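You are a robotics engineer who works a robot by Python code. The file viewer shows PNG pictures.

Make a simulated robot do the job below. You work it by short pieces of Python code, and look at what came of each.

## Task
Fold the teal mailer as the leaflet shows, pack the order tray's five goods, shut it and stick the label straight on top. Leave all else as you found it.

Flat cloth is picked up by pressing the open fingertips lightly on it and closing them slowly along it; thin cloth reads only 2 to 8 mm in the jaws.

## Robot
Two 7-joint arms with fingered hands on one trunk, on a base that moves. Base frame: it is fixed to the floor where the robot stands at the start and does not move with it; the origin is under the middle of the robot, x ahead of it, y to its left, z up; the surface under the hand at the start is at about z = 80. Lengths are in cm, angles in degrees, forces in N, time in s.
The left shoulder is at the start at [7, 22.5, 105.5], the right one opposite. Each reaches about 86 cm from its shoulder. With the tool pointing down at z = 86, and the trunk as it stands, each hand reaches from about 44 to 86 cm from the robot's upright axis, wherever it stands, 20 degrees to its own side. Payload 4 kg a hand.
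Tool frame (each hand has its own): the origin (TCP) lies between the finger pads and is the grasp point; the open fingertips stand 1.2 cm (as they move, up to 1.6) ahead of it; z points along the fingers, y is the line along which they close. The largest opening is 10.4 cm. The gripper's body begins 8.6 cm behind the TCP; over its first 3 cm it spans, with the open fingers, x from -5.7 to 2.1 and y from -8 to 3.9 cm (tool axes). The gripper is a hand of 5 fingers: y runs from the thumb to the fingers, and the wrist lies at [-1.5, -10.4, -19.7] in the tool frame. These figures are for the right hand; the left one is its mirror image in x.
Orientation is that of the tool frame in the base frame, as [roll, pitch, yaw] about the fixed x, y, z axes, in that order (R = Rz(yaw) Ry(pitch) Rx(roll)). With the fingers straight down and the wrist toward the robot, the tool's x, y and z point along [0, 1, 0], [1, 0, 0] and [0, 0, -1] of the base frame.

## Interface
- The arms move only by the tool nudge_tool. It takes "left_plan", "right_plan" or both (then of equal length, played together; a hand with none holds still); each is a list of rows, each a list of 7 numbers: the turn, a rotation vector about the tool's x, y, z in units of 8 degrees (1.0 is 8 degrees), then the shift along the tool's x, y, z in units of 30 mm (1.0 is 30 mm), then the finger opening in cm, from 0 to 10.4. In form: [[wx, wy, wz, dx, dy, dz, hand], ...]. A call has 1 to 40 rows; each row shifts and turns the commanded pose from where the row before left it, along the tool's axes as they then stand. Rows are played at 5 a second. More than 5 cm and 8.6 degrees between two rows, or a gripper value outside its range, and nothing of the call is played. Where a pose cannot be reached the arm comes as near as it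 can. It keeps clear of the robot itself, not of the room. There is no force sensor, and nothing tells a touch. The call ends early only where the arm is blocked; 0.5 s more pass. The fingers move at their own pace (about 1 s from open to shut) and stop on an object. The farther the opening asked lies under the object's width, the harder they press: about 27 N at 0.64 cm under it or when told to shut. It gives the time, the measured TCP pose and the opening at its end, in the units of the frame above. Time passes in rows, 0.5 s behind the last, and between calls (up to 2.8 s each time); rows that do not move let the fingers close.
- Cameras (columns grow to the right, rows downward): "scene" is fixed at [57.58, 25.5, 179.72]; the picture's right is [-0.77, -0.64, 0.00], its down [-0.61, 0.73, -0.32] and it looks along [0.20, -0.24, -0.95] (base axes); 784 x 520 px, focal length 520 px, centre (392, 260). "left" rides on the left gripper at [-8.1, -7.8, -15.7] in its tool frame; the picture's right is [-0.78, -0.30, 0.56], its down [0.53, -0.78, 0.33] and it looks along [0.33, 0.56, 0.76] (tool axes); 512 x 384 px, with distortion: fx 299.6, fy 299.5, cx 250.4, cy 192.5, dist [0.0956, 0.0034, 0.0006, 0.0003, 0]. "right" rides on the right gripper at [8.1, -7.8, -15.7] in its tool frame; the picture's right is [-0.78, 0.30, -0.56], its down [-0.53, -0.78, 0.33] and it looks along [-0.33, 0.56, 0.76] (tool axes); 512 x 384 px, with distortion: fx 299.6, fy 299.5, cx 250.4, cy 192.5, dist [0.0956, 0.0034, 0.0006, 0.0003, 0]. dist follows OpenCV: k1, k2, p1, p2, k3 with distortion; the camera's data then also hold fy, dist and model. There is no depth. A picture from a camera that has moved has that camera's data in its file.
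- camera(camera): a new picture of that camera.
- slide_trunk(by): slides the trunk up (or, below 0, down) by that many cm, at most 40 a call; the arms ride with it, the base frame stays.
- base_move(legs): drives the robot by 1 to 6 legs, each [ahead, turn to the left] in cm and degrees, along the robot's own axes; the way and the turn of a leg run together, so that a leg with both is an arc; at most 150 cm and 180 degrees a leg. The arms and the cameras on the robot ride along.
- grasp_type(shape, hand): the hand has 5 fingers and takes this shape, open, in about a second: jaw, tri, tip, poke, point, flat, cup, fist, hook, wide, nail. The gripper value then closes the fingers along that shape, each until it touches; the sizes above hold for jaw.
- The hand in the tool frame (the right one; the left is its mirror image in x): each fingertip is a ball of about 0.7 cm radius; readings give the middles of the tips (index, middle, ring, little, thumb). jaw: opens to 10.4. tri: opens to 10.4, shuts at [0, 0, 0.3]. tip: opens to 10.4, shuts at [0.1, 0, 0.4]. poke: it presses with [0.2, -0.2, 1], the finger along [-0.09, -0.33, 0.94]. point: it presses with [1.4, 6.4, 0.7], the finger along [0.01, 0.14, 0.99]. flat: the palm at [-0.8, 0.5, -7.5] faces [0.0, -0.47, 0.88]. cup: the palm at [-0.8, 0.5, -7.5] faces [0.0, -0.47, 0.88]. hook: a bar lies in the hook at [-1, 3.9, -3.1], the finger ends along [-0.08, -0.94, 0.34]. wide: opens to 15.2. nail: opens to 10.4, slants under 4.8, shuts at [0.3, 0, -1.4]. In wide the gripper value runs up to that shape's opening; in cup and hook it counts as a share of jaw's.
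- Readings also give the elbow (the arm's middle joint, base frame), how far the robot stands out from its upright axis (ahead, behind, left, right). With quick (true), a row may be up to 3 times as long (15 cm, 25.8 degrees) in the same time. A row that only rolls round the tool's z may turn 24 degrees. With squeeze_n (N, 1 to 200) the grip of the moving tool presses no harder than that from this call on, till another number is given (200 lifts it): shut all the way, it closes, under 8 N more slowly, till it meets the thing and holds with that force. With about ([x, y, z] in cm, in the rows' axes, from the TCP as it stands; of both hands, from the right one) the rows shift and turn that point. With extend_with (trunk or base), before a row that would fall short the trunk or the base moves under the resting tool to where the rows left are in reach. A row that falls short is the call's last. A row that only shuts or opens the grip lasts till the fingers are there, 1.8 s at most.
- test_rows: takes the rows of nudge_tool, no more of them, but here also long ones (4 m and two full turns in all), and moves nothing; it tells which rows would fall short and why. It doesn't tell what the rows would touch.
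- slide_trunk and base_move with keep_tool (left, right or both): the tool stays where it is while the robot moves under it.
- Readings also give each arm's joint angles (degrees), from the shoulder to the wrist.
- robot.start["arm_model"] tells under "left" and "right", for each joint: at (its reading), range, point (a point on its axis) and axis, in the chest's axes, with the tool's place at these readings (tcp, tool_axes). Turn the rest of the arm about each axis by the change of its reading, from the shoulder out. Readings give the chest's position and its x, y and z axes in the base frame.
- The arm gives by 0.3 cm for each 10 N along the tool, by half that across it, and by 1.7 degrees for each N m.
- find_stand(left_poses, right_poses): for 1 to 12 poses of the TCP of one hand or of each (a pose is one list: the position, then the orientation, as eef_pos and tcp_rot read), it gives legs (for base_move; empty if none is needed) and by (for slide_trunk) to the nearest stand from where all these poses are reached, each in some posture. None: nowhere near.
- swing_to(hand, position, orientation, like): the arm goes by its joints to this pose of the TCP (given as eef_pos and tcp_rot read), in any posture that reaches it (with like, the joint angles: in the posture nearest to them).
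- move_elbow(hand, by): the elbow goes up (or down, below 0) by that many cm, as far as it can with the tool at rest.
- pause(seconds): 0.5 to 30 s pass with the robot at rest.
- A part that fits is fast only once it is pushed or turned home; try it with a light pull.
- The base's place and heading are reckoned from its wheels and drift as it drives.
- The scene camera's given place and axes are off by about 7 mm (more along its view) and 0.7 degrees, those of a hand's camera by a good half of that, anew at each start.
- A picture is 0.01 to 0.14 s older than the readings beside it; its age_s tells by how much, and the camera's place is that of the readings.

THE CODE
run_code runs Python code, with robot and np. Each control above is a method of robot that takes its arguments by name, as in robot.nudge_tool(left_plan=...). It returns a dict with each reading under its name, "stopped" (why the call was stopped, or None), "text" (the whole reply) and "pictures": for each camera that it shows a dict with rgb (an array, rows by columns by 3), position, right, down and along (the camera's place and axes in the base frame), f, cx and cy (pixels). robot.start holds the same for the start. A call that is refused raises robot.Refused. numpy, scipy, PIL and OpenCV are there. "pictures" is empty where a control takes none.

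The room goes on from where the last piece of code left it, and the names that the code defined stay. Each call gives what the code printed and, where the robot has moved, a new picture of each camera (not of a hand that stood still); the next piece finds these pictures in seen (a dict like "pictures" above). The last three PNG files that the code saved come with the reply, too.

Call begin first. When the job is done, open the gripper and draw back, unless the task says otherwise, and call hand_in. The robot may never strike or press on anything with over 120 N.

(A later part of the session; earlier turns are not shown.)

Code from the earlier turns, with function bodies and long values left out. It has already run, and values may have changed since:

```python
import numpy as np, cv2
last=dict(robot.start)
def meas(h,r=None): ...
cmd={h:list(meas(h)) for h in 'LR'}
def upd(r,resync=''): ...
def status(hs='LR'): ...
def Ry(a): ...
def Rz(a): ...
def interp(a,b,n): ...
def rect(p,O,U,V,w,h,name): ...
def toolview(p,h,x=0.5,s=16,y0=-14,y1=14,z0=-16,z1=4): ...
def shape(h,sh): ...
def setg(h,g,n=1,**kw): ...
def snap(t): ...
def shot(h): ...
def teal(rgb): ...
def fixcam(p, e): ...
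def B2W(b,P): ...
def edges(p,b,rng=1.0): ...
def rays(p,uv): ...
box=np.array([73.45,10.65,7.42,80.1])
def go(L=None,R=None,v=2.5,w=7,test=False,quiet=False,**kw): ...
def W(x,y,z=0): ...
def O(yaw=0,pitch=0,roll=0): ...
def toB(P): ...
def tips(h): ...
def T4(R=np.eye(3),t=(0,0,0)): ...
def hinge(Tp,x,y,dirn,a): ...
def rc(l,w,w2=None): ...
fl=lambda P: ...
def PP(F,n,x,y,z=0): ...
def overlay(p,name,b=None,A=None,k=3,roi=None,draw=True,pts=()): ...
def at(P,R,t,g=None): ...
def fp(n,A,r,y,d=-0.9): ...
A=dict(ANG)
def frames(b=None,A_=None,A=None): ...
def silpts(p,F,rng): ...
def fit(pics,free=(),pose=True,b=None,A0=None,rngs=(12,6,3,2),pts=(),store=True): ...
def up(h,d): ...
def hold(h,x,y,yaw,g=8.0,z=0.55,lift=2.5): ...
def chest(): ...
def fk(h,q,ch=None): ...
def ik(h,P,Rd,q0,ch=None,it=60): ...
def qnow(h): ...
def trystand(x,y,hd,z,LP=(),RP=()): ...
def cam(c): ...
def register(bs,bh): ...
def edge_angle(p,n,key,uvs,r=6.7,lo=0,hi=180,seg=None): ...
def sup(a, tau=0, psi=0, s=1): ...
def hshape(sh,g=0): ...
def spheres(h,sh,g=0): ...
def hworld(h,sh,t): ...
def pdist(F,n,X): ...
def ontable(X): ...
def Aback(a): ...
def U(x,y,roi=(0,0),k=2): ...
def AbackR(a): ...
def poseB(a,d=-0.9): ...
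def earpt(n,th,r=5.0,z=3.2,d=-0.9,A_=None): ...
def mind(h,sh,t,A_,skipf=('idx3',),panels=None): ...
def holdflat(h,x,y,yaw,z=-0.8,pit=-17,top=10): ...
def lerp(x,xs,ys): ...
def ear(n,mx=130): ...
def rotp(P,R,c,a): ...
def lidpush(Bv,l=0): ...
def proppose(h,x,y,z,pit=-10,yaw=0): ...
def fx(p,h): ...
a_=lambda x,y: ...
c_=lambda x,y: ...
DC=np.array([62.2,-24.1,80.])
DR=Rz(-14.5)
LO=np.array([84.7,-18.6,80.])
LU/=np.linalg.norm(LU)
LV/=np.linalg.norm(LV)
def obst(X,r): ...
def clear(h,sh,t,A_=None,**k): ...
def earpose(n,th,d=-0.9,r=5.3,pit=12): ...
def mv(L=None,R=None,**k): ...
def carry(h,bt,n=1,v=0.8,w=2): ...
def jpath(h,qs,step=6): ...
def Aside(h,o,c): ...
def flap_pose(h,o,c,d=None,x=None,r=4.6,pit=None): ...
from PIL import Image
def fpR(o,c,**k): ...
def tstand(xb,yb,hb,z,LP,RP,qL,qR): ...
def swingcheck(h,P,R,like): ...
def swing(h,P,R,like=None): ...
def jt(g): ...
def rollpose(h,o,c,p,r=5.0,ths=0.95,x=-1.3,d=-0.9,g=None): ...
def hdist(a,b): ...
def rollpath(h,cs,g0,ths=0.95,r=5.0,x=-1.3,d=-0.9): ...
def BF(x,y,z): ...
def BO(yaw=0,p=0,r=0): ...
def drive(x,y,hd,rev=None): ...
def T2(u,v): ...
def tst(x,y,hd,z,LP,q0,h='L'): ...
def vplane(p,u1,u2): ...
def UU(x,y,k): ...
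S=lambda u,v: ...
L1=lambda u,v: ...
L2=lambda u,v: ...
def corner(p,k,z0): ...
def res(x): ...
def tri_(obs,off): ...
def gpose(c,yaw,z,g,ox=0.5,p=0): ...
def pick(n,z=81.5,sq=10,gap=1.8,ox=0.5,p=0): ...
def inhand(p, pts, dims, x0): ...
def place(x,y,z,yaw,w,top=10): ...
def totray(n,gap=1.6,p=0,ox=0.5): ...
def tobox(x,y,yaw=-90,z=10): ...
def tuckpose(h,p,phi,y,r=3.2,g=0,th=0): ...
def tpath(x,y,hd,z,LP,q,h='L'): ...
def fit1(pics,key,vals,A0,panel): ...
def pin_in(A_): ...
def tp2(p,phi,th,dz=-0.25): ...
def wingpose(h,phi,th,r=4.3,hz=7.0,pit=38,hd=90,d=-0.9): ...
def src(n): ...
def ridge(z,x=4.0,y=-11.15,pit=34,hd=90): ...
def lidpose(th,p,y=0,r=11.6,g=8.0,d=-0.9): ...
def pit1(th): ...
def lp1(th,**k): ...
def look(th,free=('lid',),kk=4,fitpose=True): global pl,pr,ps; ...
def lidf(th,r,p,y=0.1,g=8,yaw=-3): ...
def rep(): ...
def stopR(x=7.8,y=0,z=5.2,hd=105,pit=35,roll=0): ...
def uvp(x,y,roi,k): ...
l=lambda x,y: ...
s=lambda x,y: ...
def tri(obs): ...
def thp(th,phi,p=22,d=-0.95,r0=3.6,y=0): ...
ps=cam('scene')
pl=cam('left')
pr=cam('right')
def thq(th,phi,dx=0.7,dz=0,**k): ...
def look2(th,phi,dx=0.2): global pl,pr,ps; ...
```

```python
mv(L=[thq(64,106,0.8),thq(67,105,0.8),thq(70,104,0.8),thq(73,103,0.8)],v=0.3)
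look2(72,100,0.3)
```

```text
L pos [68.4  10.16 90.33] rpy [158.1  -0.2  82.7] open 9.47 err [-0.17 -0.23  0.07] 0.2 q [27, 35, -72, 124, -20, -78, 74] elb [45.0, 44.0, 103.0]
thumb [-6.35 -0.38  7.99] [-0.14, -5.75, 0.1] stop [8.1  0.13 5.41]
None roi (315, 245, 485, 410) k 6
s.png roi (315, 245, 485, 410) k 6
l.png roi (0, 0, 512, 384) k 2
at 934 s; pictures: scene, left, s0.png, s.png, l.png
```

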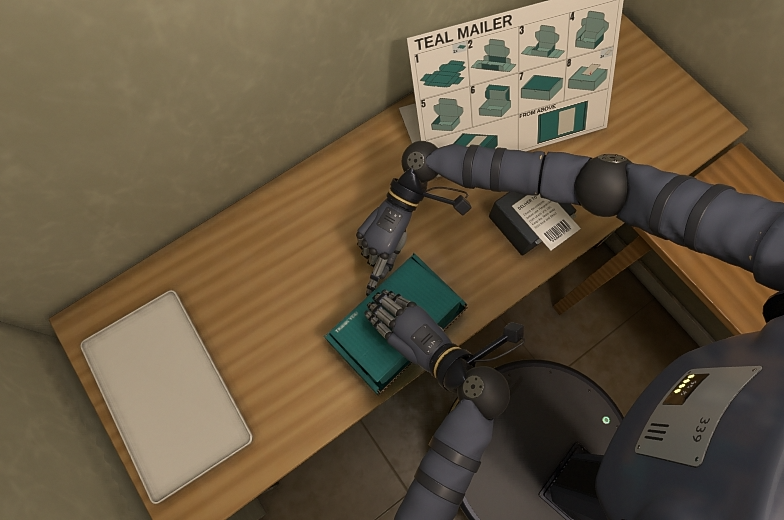

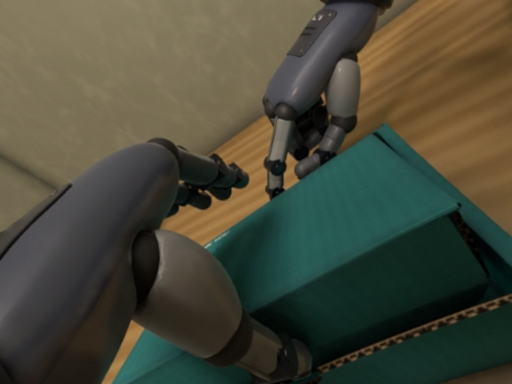

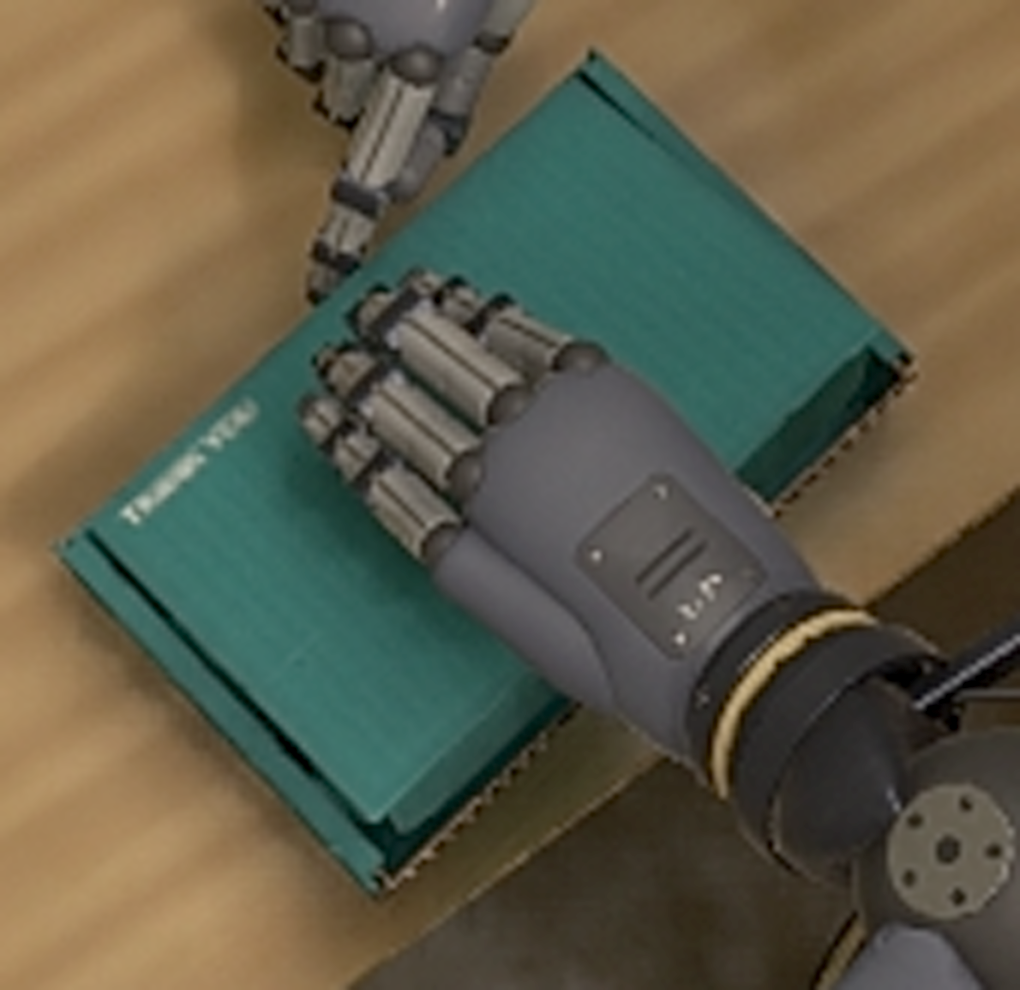

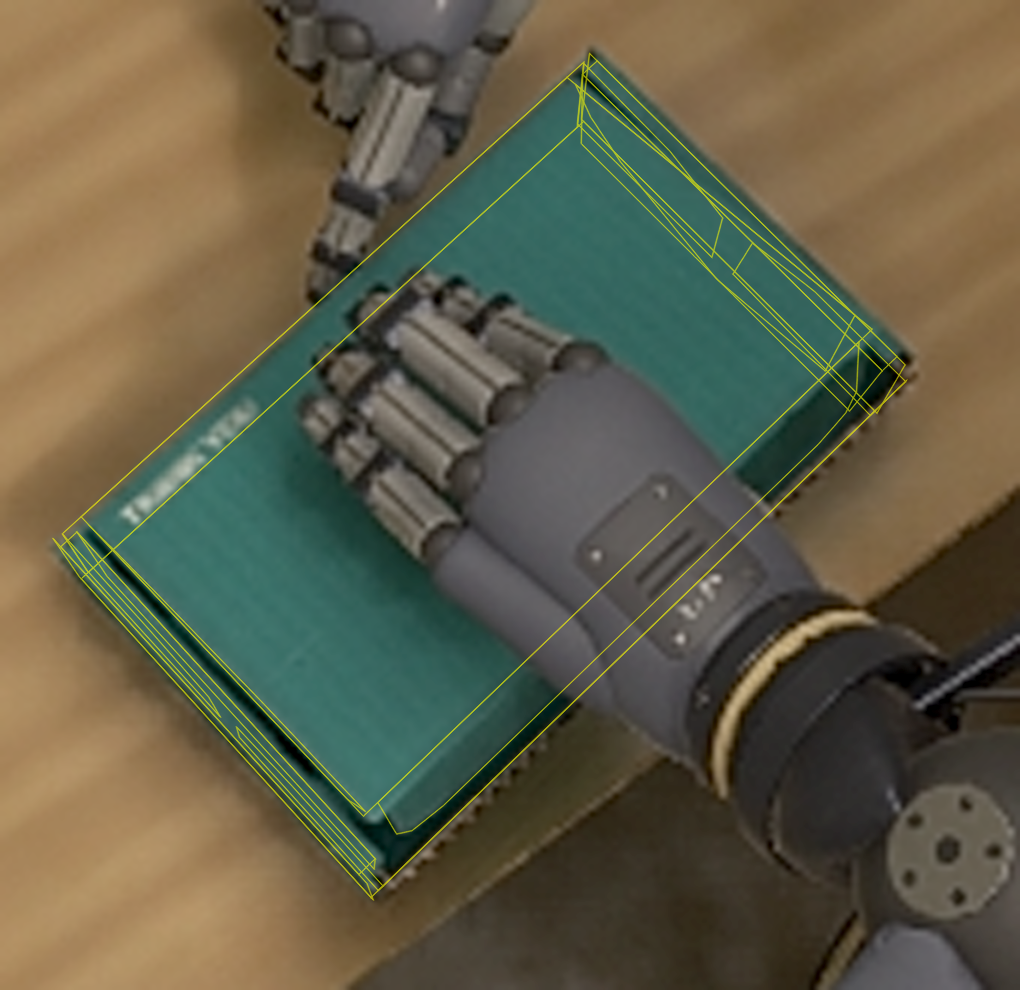

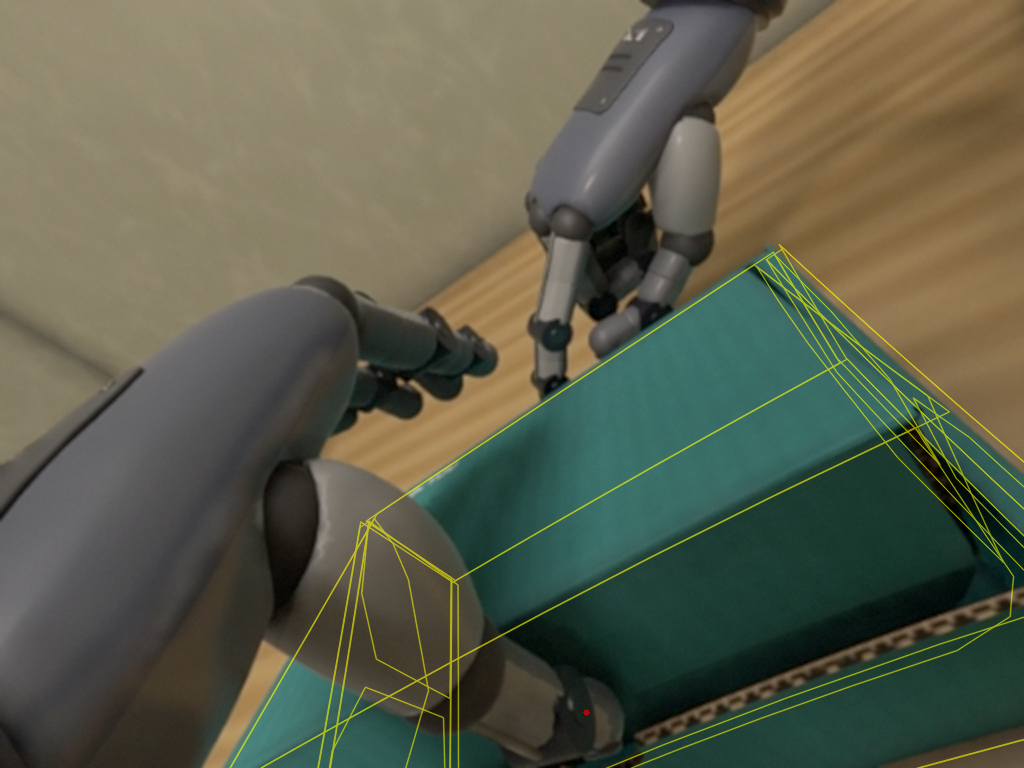

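```python
mv(L=[thq(76,101,0.8)],v=0.3)
print('thumb',np.round(toB(tips('L')[4]),2))
P0=cmd['L'][0].copy(); ex=Rz(box[2])[:,0]
mv(L=[(P0-0.8*ex,None,None),(P0-1.6*ex+[0,0,0.3],None,None),(P0-2.6*ex+[0,0,1.2],None,None)],v=0.3)
look2(74,94,0.2)
```

```text
L pos [68.24 10.26 89.59] rpy [158.2  -0.2  82.8] open 9.47 err [-0.19 -0.14  0.01] 0.3 q [27, 35, -73, 123, -20, -78, 76] elb [44.0, 44.0, 103.0]
thumb [-6.57 -0.15  7.27]
L pos [65.57 10.61 90.75] rpy [157.9  -0.3  82.8] open 10.14 err [-0.28 -0.12 -0.03] 0.3 q [25, 37, -74, 128, -23, -81, 75] elb [43.0, 45.0, 103.0]
thumb [-9.41 -0.18  8.22] [-0.02, -6.01, 0.18] stop [ 8.06 -0.15  5.41]
None roi (315, 245, 485, 410) k 6
s.png roi (315, 245, 485, 410) k 6
l.png roi (0, 0, 512, 384) k 2
at 940 s; pictures: scene, right, left, s0.png, s.png, l.png
```

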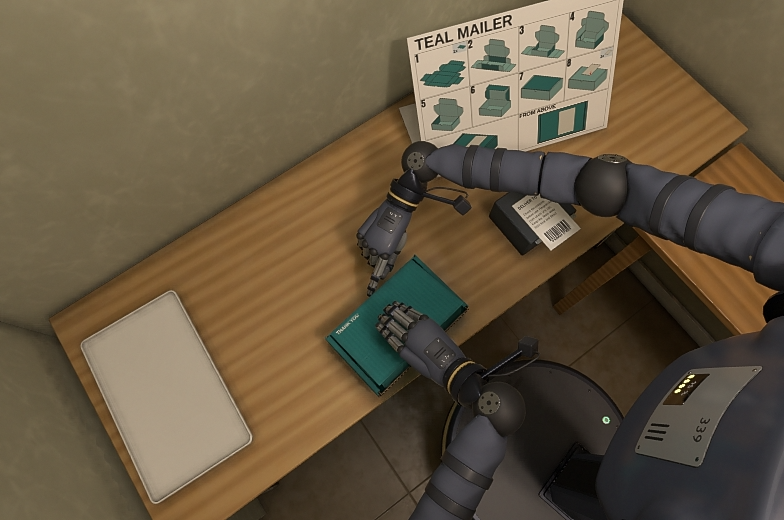

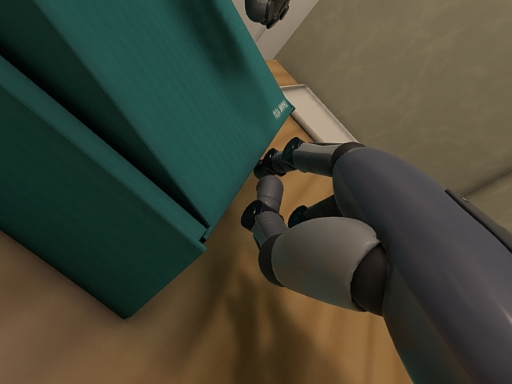

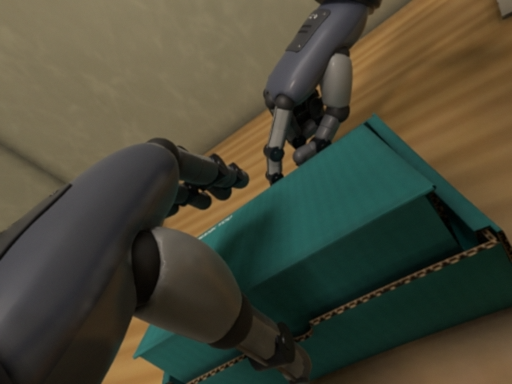

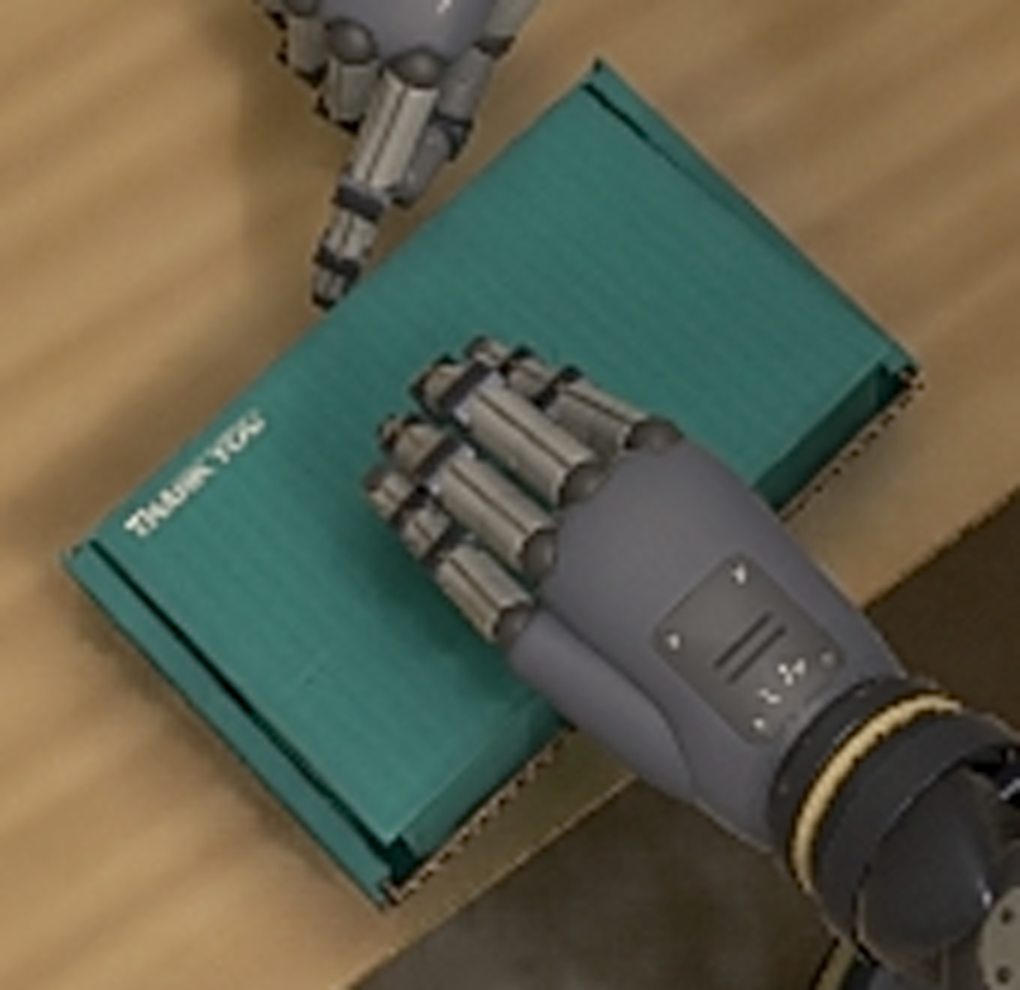

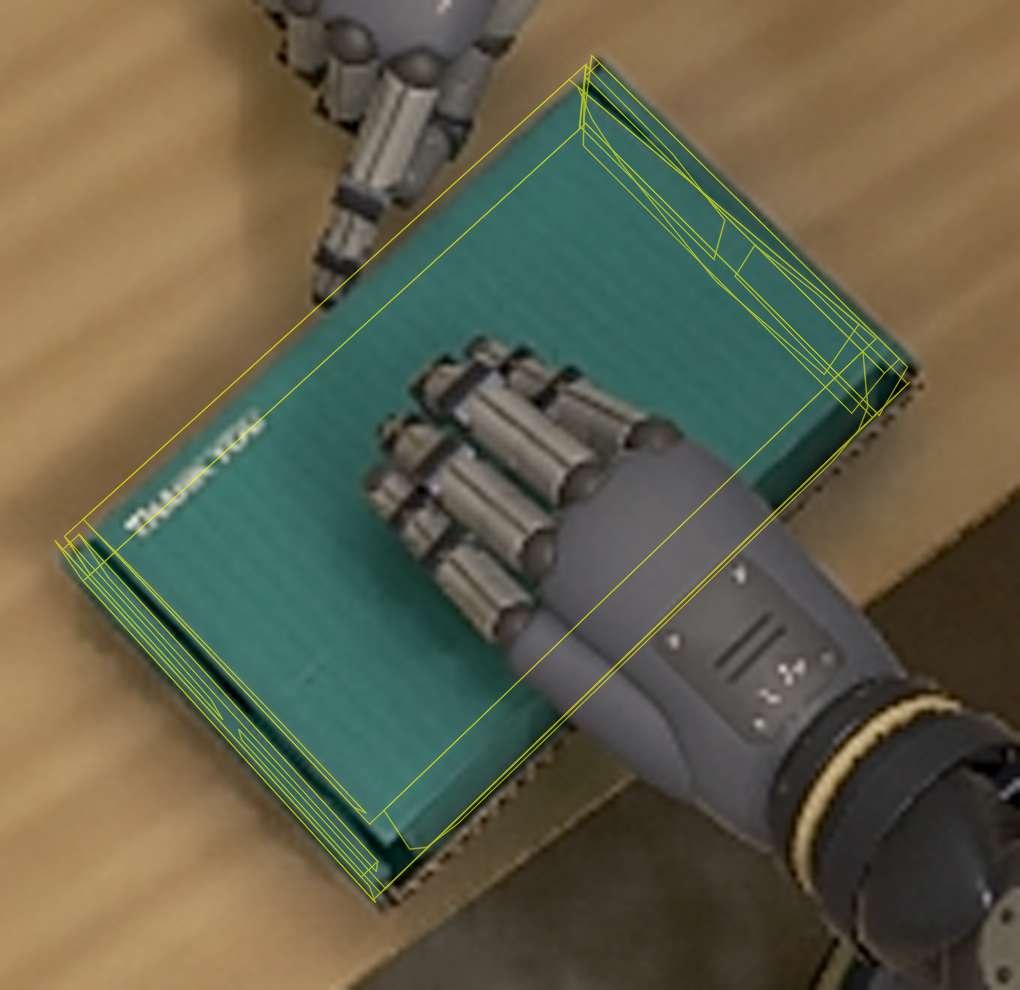

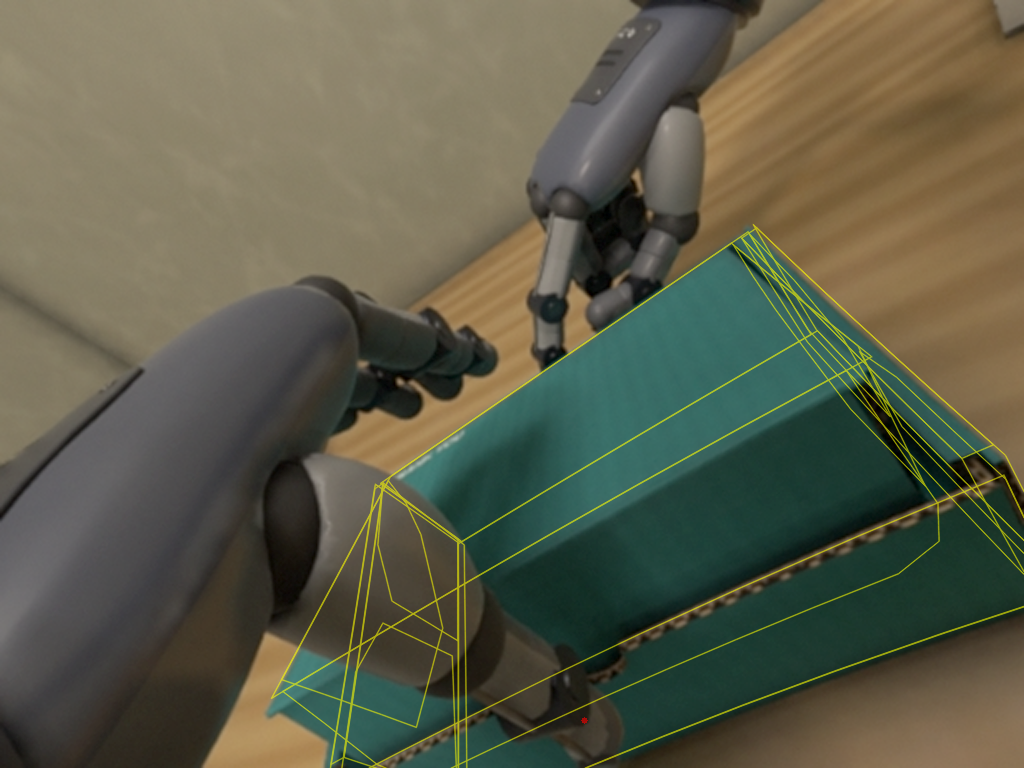

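```python
box[:]=[69.4,10.25,-7.4,80.1]; A.update(lid=76,tuck=93)
def press(th,r=11.5,p=28,y=-1,g=7,d=-0.88): 
    return at(fp('lid',{**A,'lid':th},r,y,d),O(0,p),[-0.62,jt(g)[0][1],0.37],g)
ta=(cmd['L'][0]+[-1.5,0,2.5],cmd['L'][1],10.4); tb=press(76,d=-3.0); 
prev=(cmd['L'][0],cmd['L'][1],10.4)
for t in (ta,tb,press(76),):
    print([mind('L','jaw',u,A,skipf=()) for u in interp(prev,t,4)]); prev=t
print(mind('L','jaw',press(92),{**A,'lid':92,'tuck':88},skipf=('idx3','mid3','ring3')))
mv(L=[ta,tb,tb],v=1.0,w=4)
mv(L=[press(74),press(78),press(82),press(86),press(89)],v=0.35)
print(np.round(toB(tips('L')),2).tolist())
look2(88,90,0.0)
```

```text
[(np.float64(2.0), 'tuck:th2'), (np.float64(2.5), 'tuck:th2'), (np.float64(3.0), 'tuck:th2'), (np.float64(3.5), 'tuck:th2')]
[(np.float64(3.5), 'tuck:th2'), (np.float64(3.5), 'tuck:th2'), (np.float64(3.0), 'lid:mid3'), (np.float64(2.1), 'lid:mid3')]
[(np.float64(1.5), 'lid:mid3'), (np.float64(1.0), 'lid:mid3'), (np.float64(0.5), 'lid:mid3'), (np.float64(-0.0), 'lid:mid3')]
(np.float64(1.4), 'lid:idx2')
L pos [61.9  10.87 91.02] rpy [152.   -0.1  82.8] open 6.69 err [-0.11  0.04  0.12] 0.2 q [19, 38, -79, 131, -38, -82, 79] elb [40.0, 45.0, 102.0]
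L pos [60.7  10.85 86.29] rpy [152.   -0.1  82.7] open 7.05 err [-0.25 -0.11 -0.01] 0.1 q [16, 38, -82, 124, -44, -78, 86] elb [39.0, 45.0, 101.0]
[[-4.86, -1.16, 7.84], [-4.93, 0.53, 7.86], [-4.86, 2.21, 8.22], [-5.45, 3.75, 9.41], [-12.35, -0.56, 3.97]]
thumb [-12.35  -0.56   3.97] [-0.03, -4.26, 0.25] stop [ 8.12 -0.11  5.41]
None roi (315, 245, 485, 410) k 6
s.png roi (315, 245, 485, 410) k 6
l.png roi (0, 0, 512, 384) k 2
at 945 s; pictures: scene, left, s0.png, s.png, l.png
```

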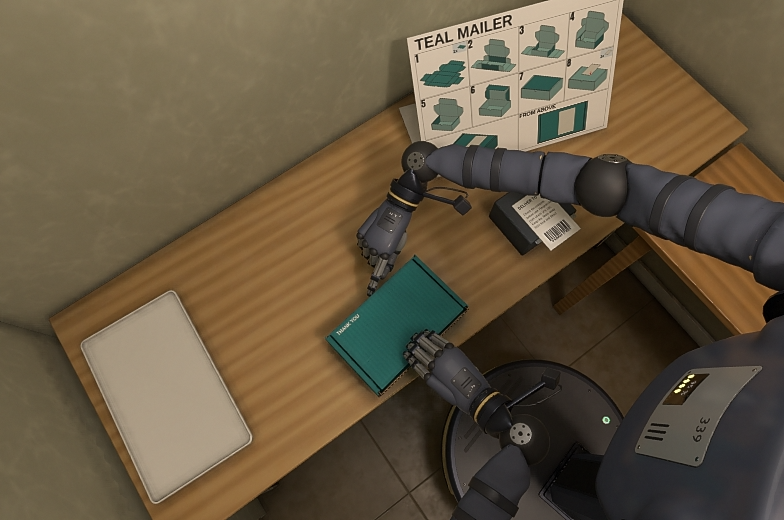

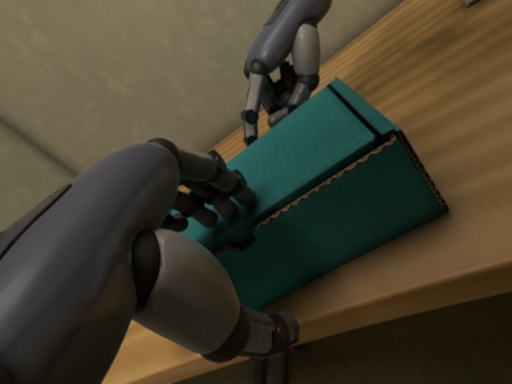

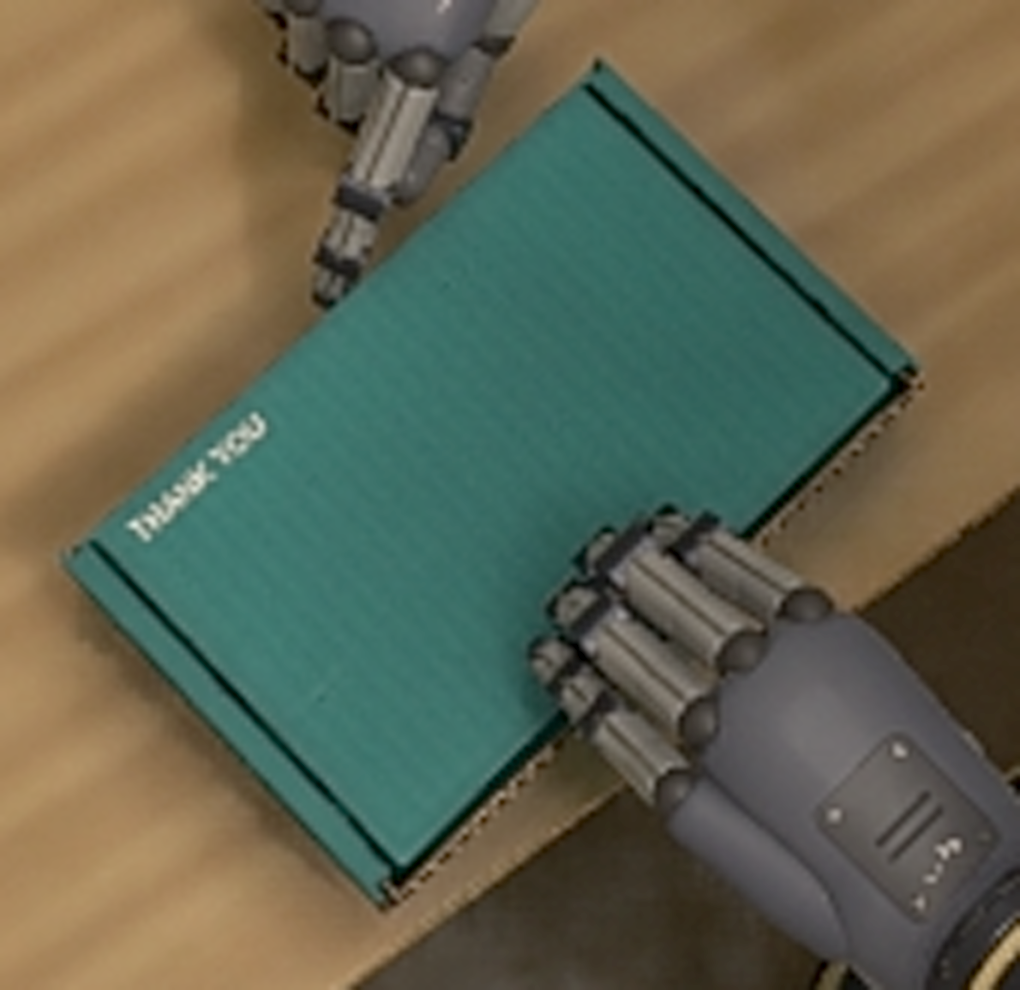

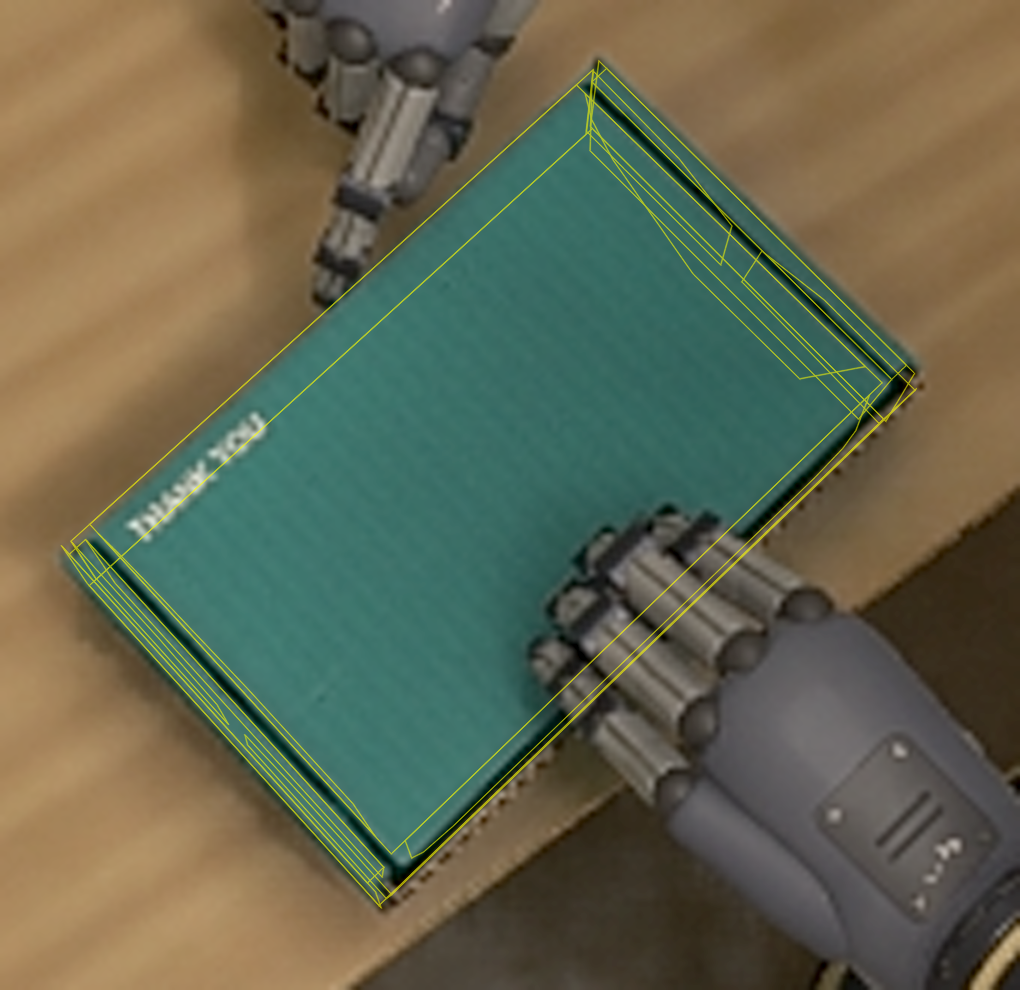

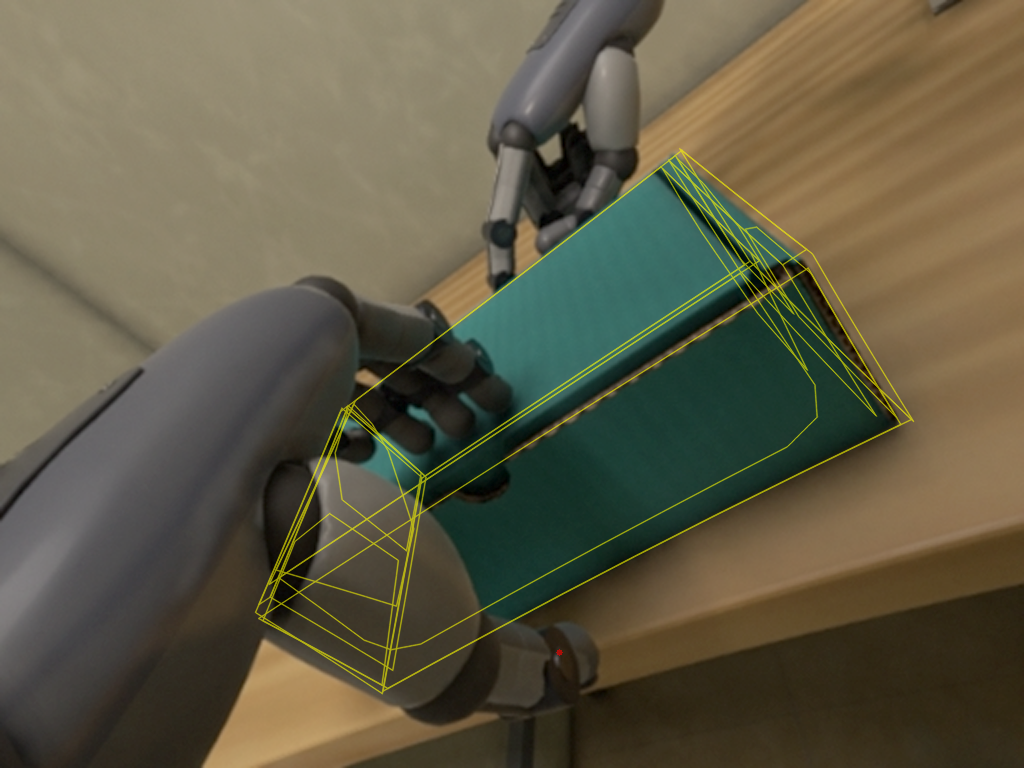

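```python
for th in (91,92.5,94):
    mv(L=[press(th)],v=0.25,quiet=True)
    print(th,'cmd z',np.round(toB(cmd['L'][0]+cmd['L'][1]@[-0.62,4.2,0.37])[2],2),'tips z',np.round(toB(tips('L'))[:3,2],2),'err',np.round(meas('L')[0]-cmd['L'][0],2))
pl=cam('left'); overlay(pl,'l0.png',k=4,roi=(220,60,470,300),draw=False)
mv(L=[press(88),press(82),press(78,d=-2)],v=0.5)
upd(robot.pause(seconds=1.5))
pl=cam('left'); overlay(pl,'l.png',k=4,roi=(220,100,490,340),draw=False)
pr=cam('right'); overlay(pr,'r.png',k=2,draw=False);
```

```text
91 cmd z 7.44 tips z [7.55 7.54 7.93] err [-0.24 -0.1   0.11]
92.5 cmd z 7.14 tips z [7.23 7.33 7.61] err [-0.15 -0.06  0.09]
94 cmd z 6.84 tips z [7.26 7.26 7.64] err [-0.15 -0.07  0.39]
l0.png roi (220, 60, 470, 300) k 4
L pos [61.5  10.81 89.67] rpy [152.   -0.1  82.8] open 7.05 err [-0.11 -0.07  0.11] 0.2 q [18, 38, -80, 130, -40, -81, 81] elb [40.0, 45.0, 102.0]
l.png roi (220, 100, 490, 340) k 4
r.png roi (0, 0, 512, 384) k 2
at 952 s; pictures: scene, left, l0.png, l.png, r.png
```

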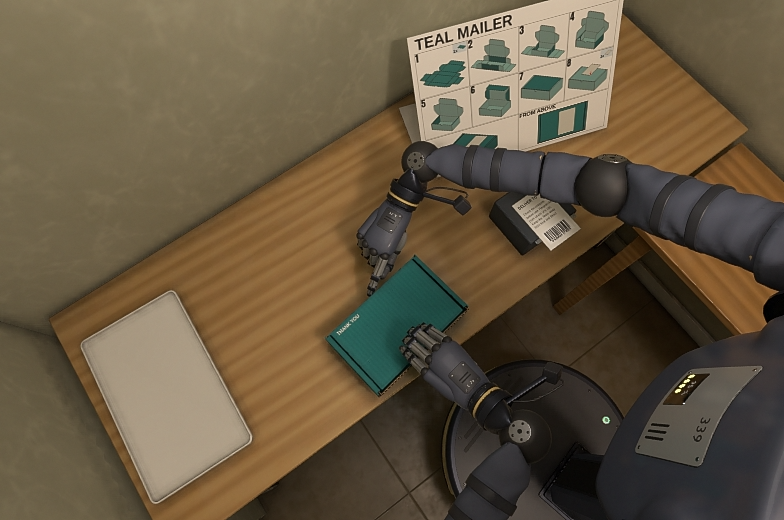

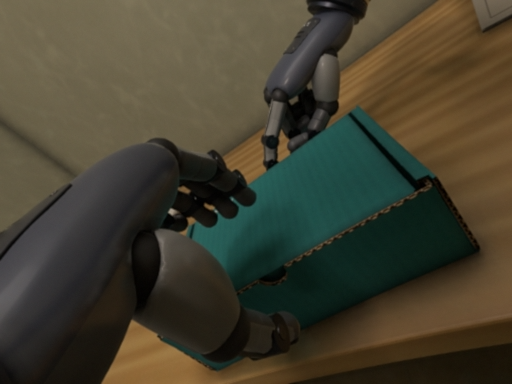

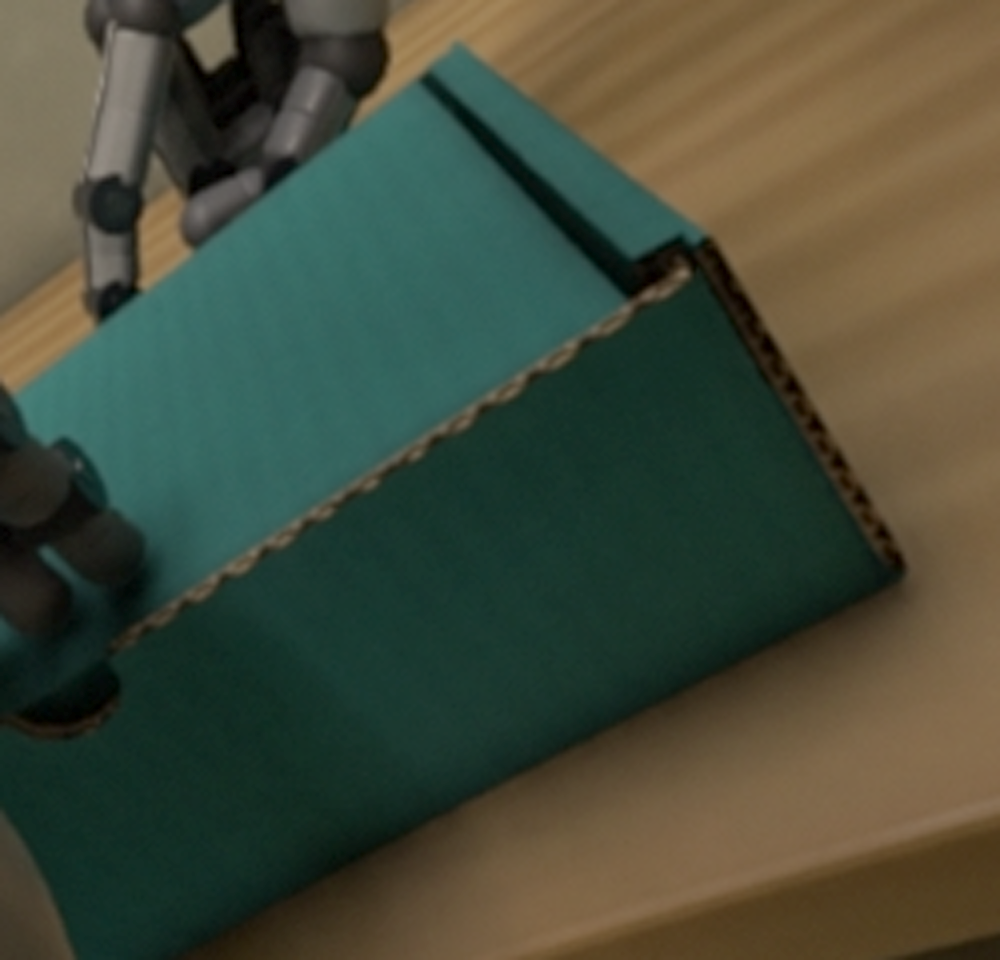

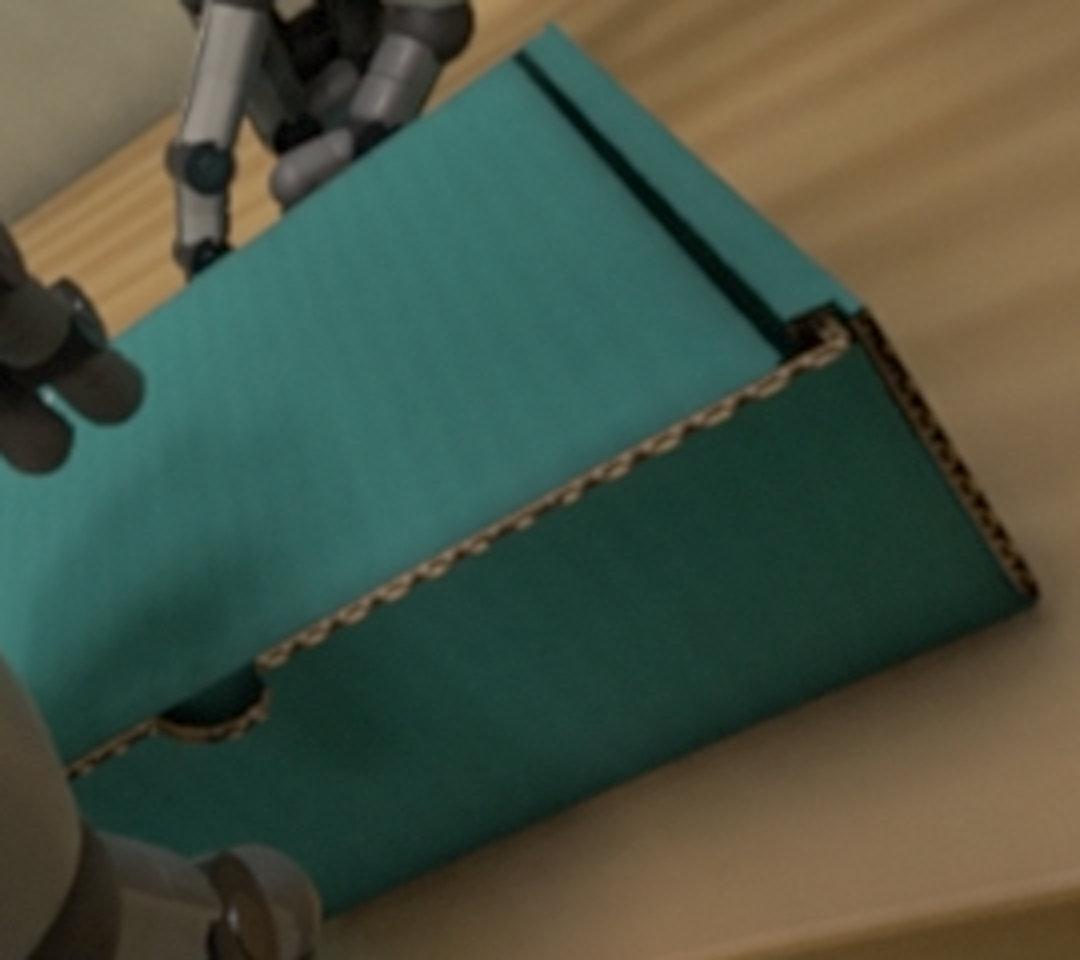

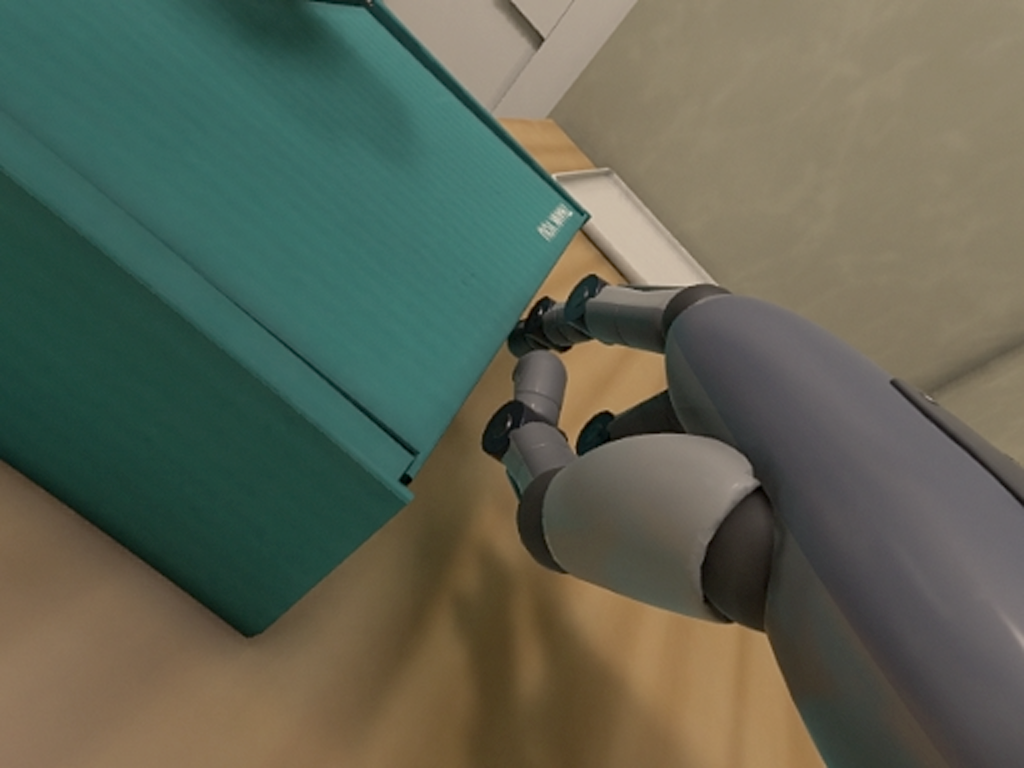

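```python
A.update(lid=92,tuck=88)
mv(R=[stopR(9.5,-1,6,hd=103,pit=20),stopR(9.5,-3,13,hd=95,pit=20),stopR(6,-6,19,hd=70,pit=25)],L=[(W(-9,3,12),O(0,25),7),(W(-7,12,15),O(0,20),7),(W(-5,20,16),O(0,15),7)],v=2)
status()
ps=cam('scene'); pr=cam('right')
im=cv2.resize(ps['rgb'][0:190,400:640],None,fx=5,fy=5,interpolation=cv2.INTER_CUBIC); Image.fromarray(im).save('s.png')
print(LO,LU,LV,DC,DR)
```

```text
L pos [66.71 30.61 96.52] rpy [164.7  -0.3  82.3] open 7.09 err [-0.31 -0.12  0.42] 0.5 q [29, 81, -63, 138, 6, -52, 79] elb [36.0, 59.0, 122.0]
R pos [73.18 -2.4  96.64] rpy [154.9   0.1 152.7] open 9.61 err [-0.07 -0.28  0.16] 0.2 q [44, 47, -62, 107, 82, -31, -26] elb [45.0, -41.0, 111.0]
L pos [66.71 30.61 96.52] rpy [164.7  -0.3  82.3] open 7.09 err [-0.31 -0.12  0.42] 0.5 q [29, 81, -63, 138, 6, -52, 79] elb [36.0, 59.0, 122.0]
R pos [73.18 -2.4  96.64] rpy [154.9   0.1 152.7] open 9.61 err [-0.07 -0.28  0.16] 0.2 q [44, 47, -62, 107, 82, -31, -26] elb [45.0, -41.0, 111.0]
[ 84.7 -18.6  80. ] [-0.52 -0.85  0.  ] [ 0.42 -0.26  0.87] [ 62.2 -24.1  80. ] [[ 0.97  0.25  0.  ]
 [-0.25  0.97 -0.  ]
 [-0.    0.    1.  ]]
at 955 s; pictures: scene, right, left, s.png
```

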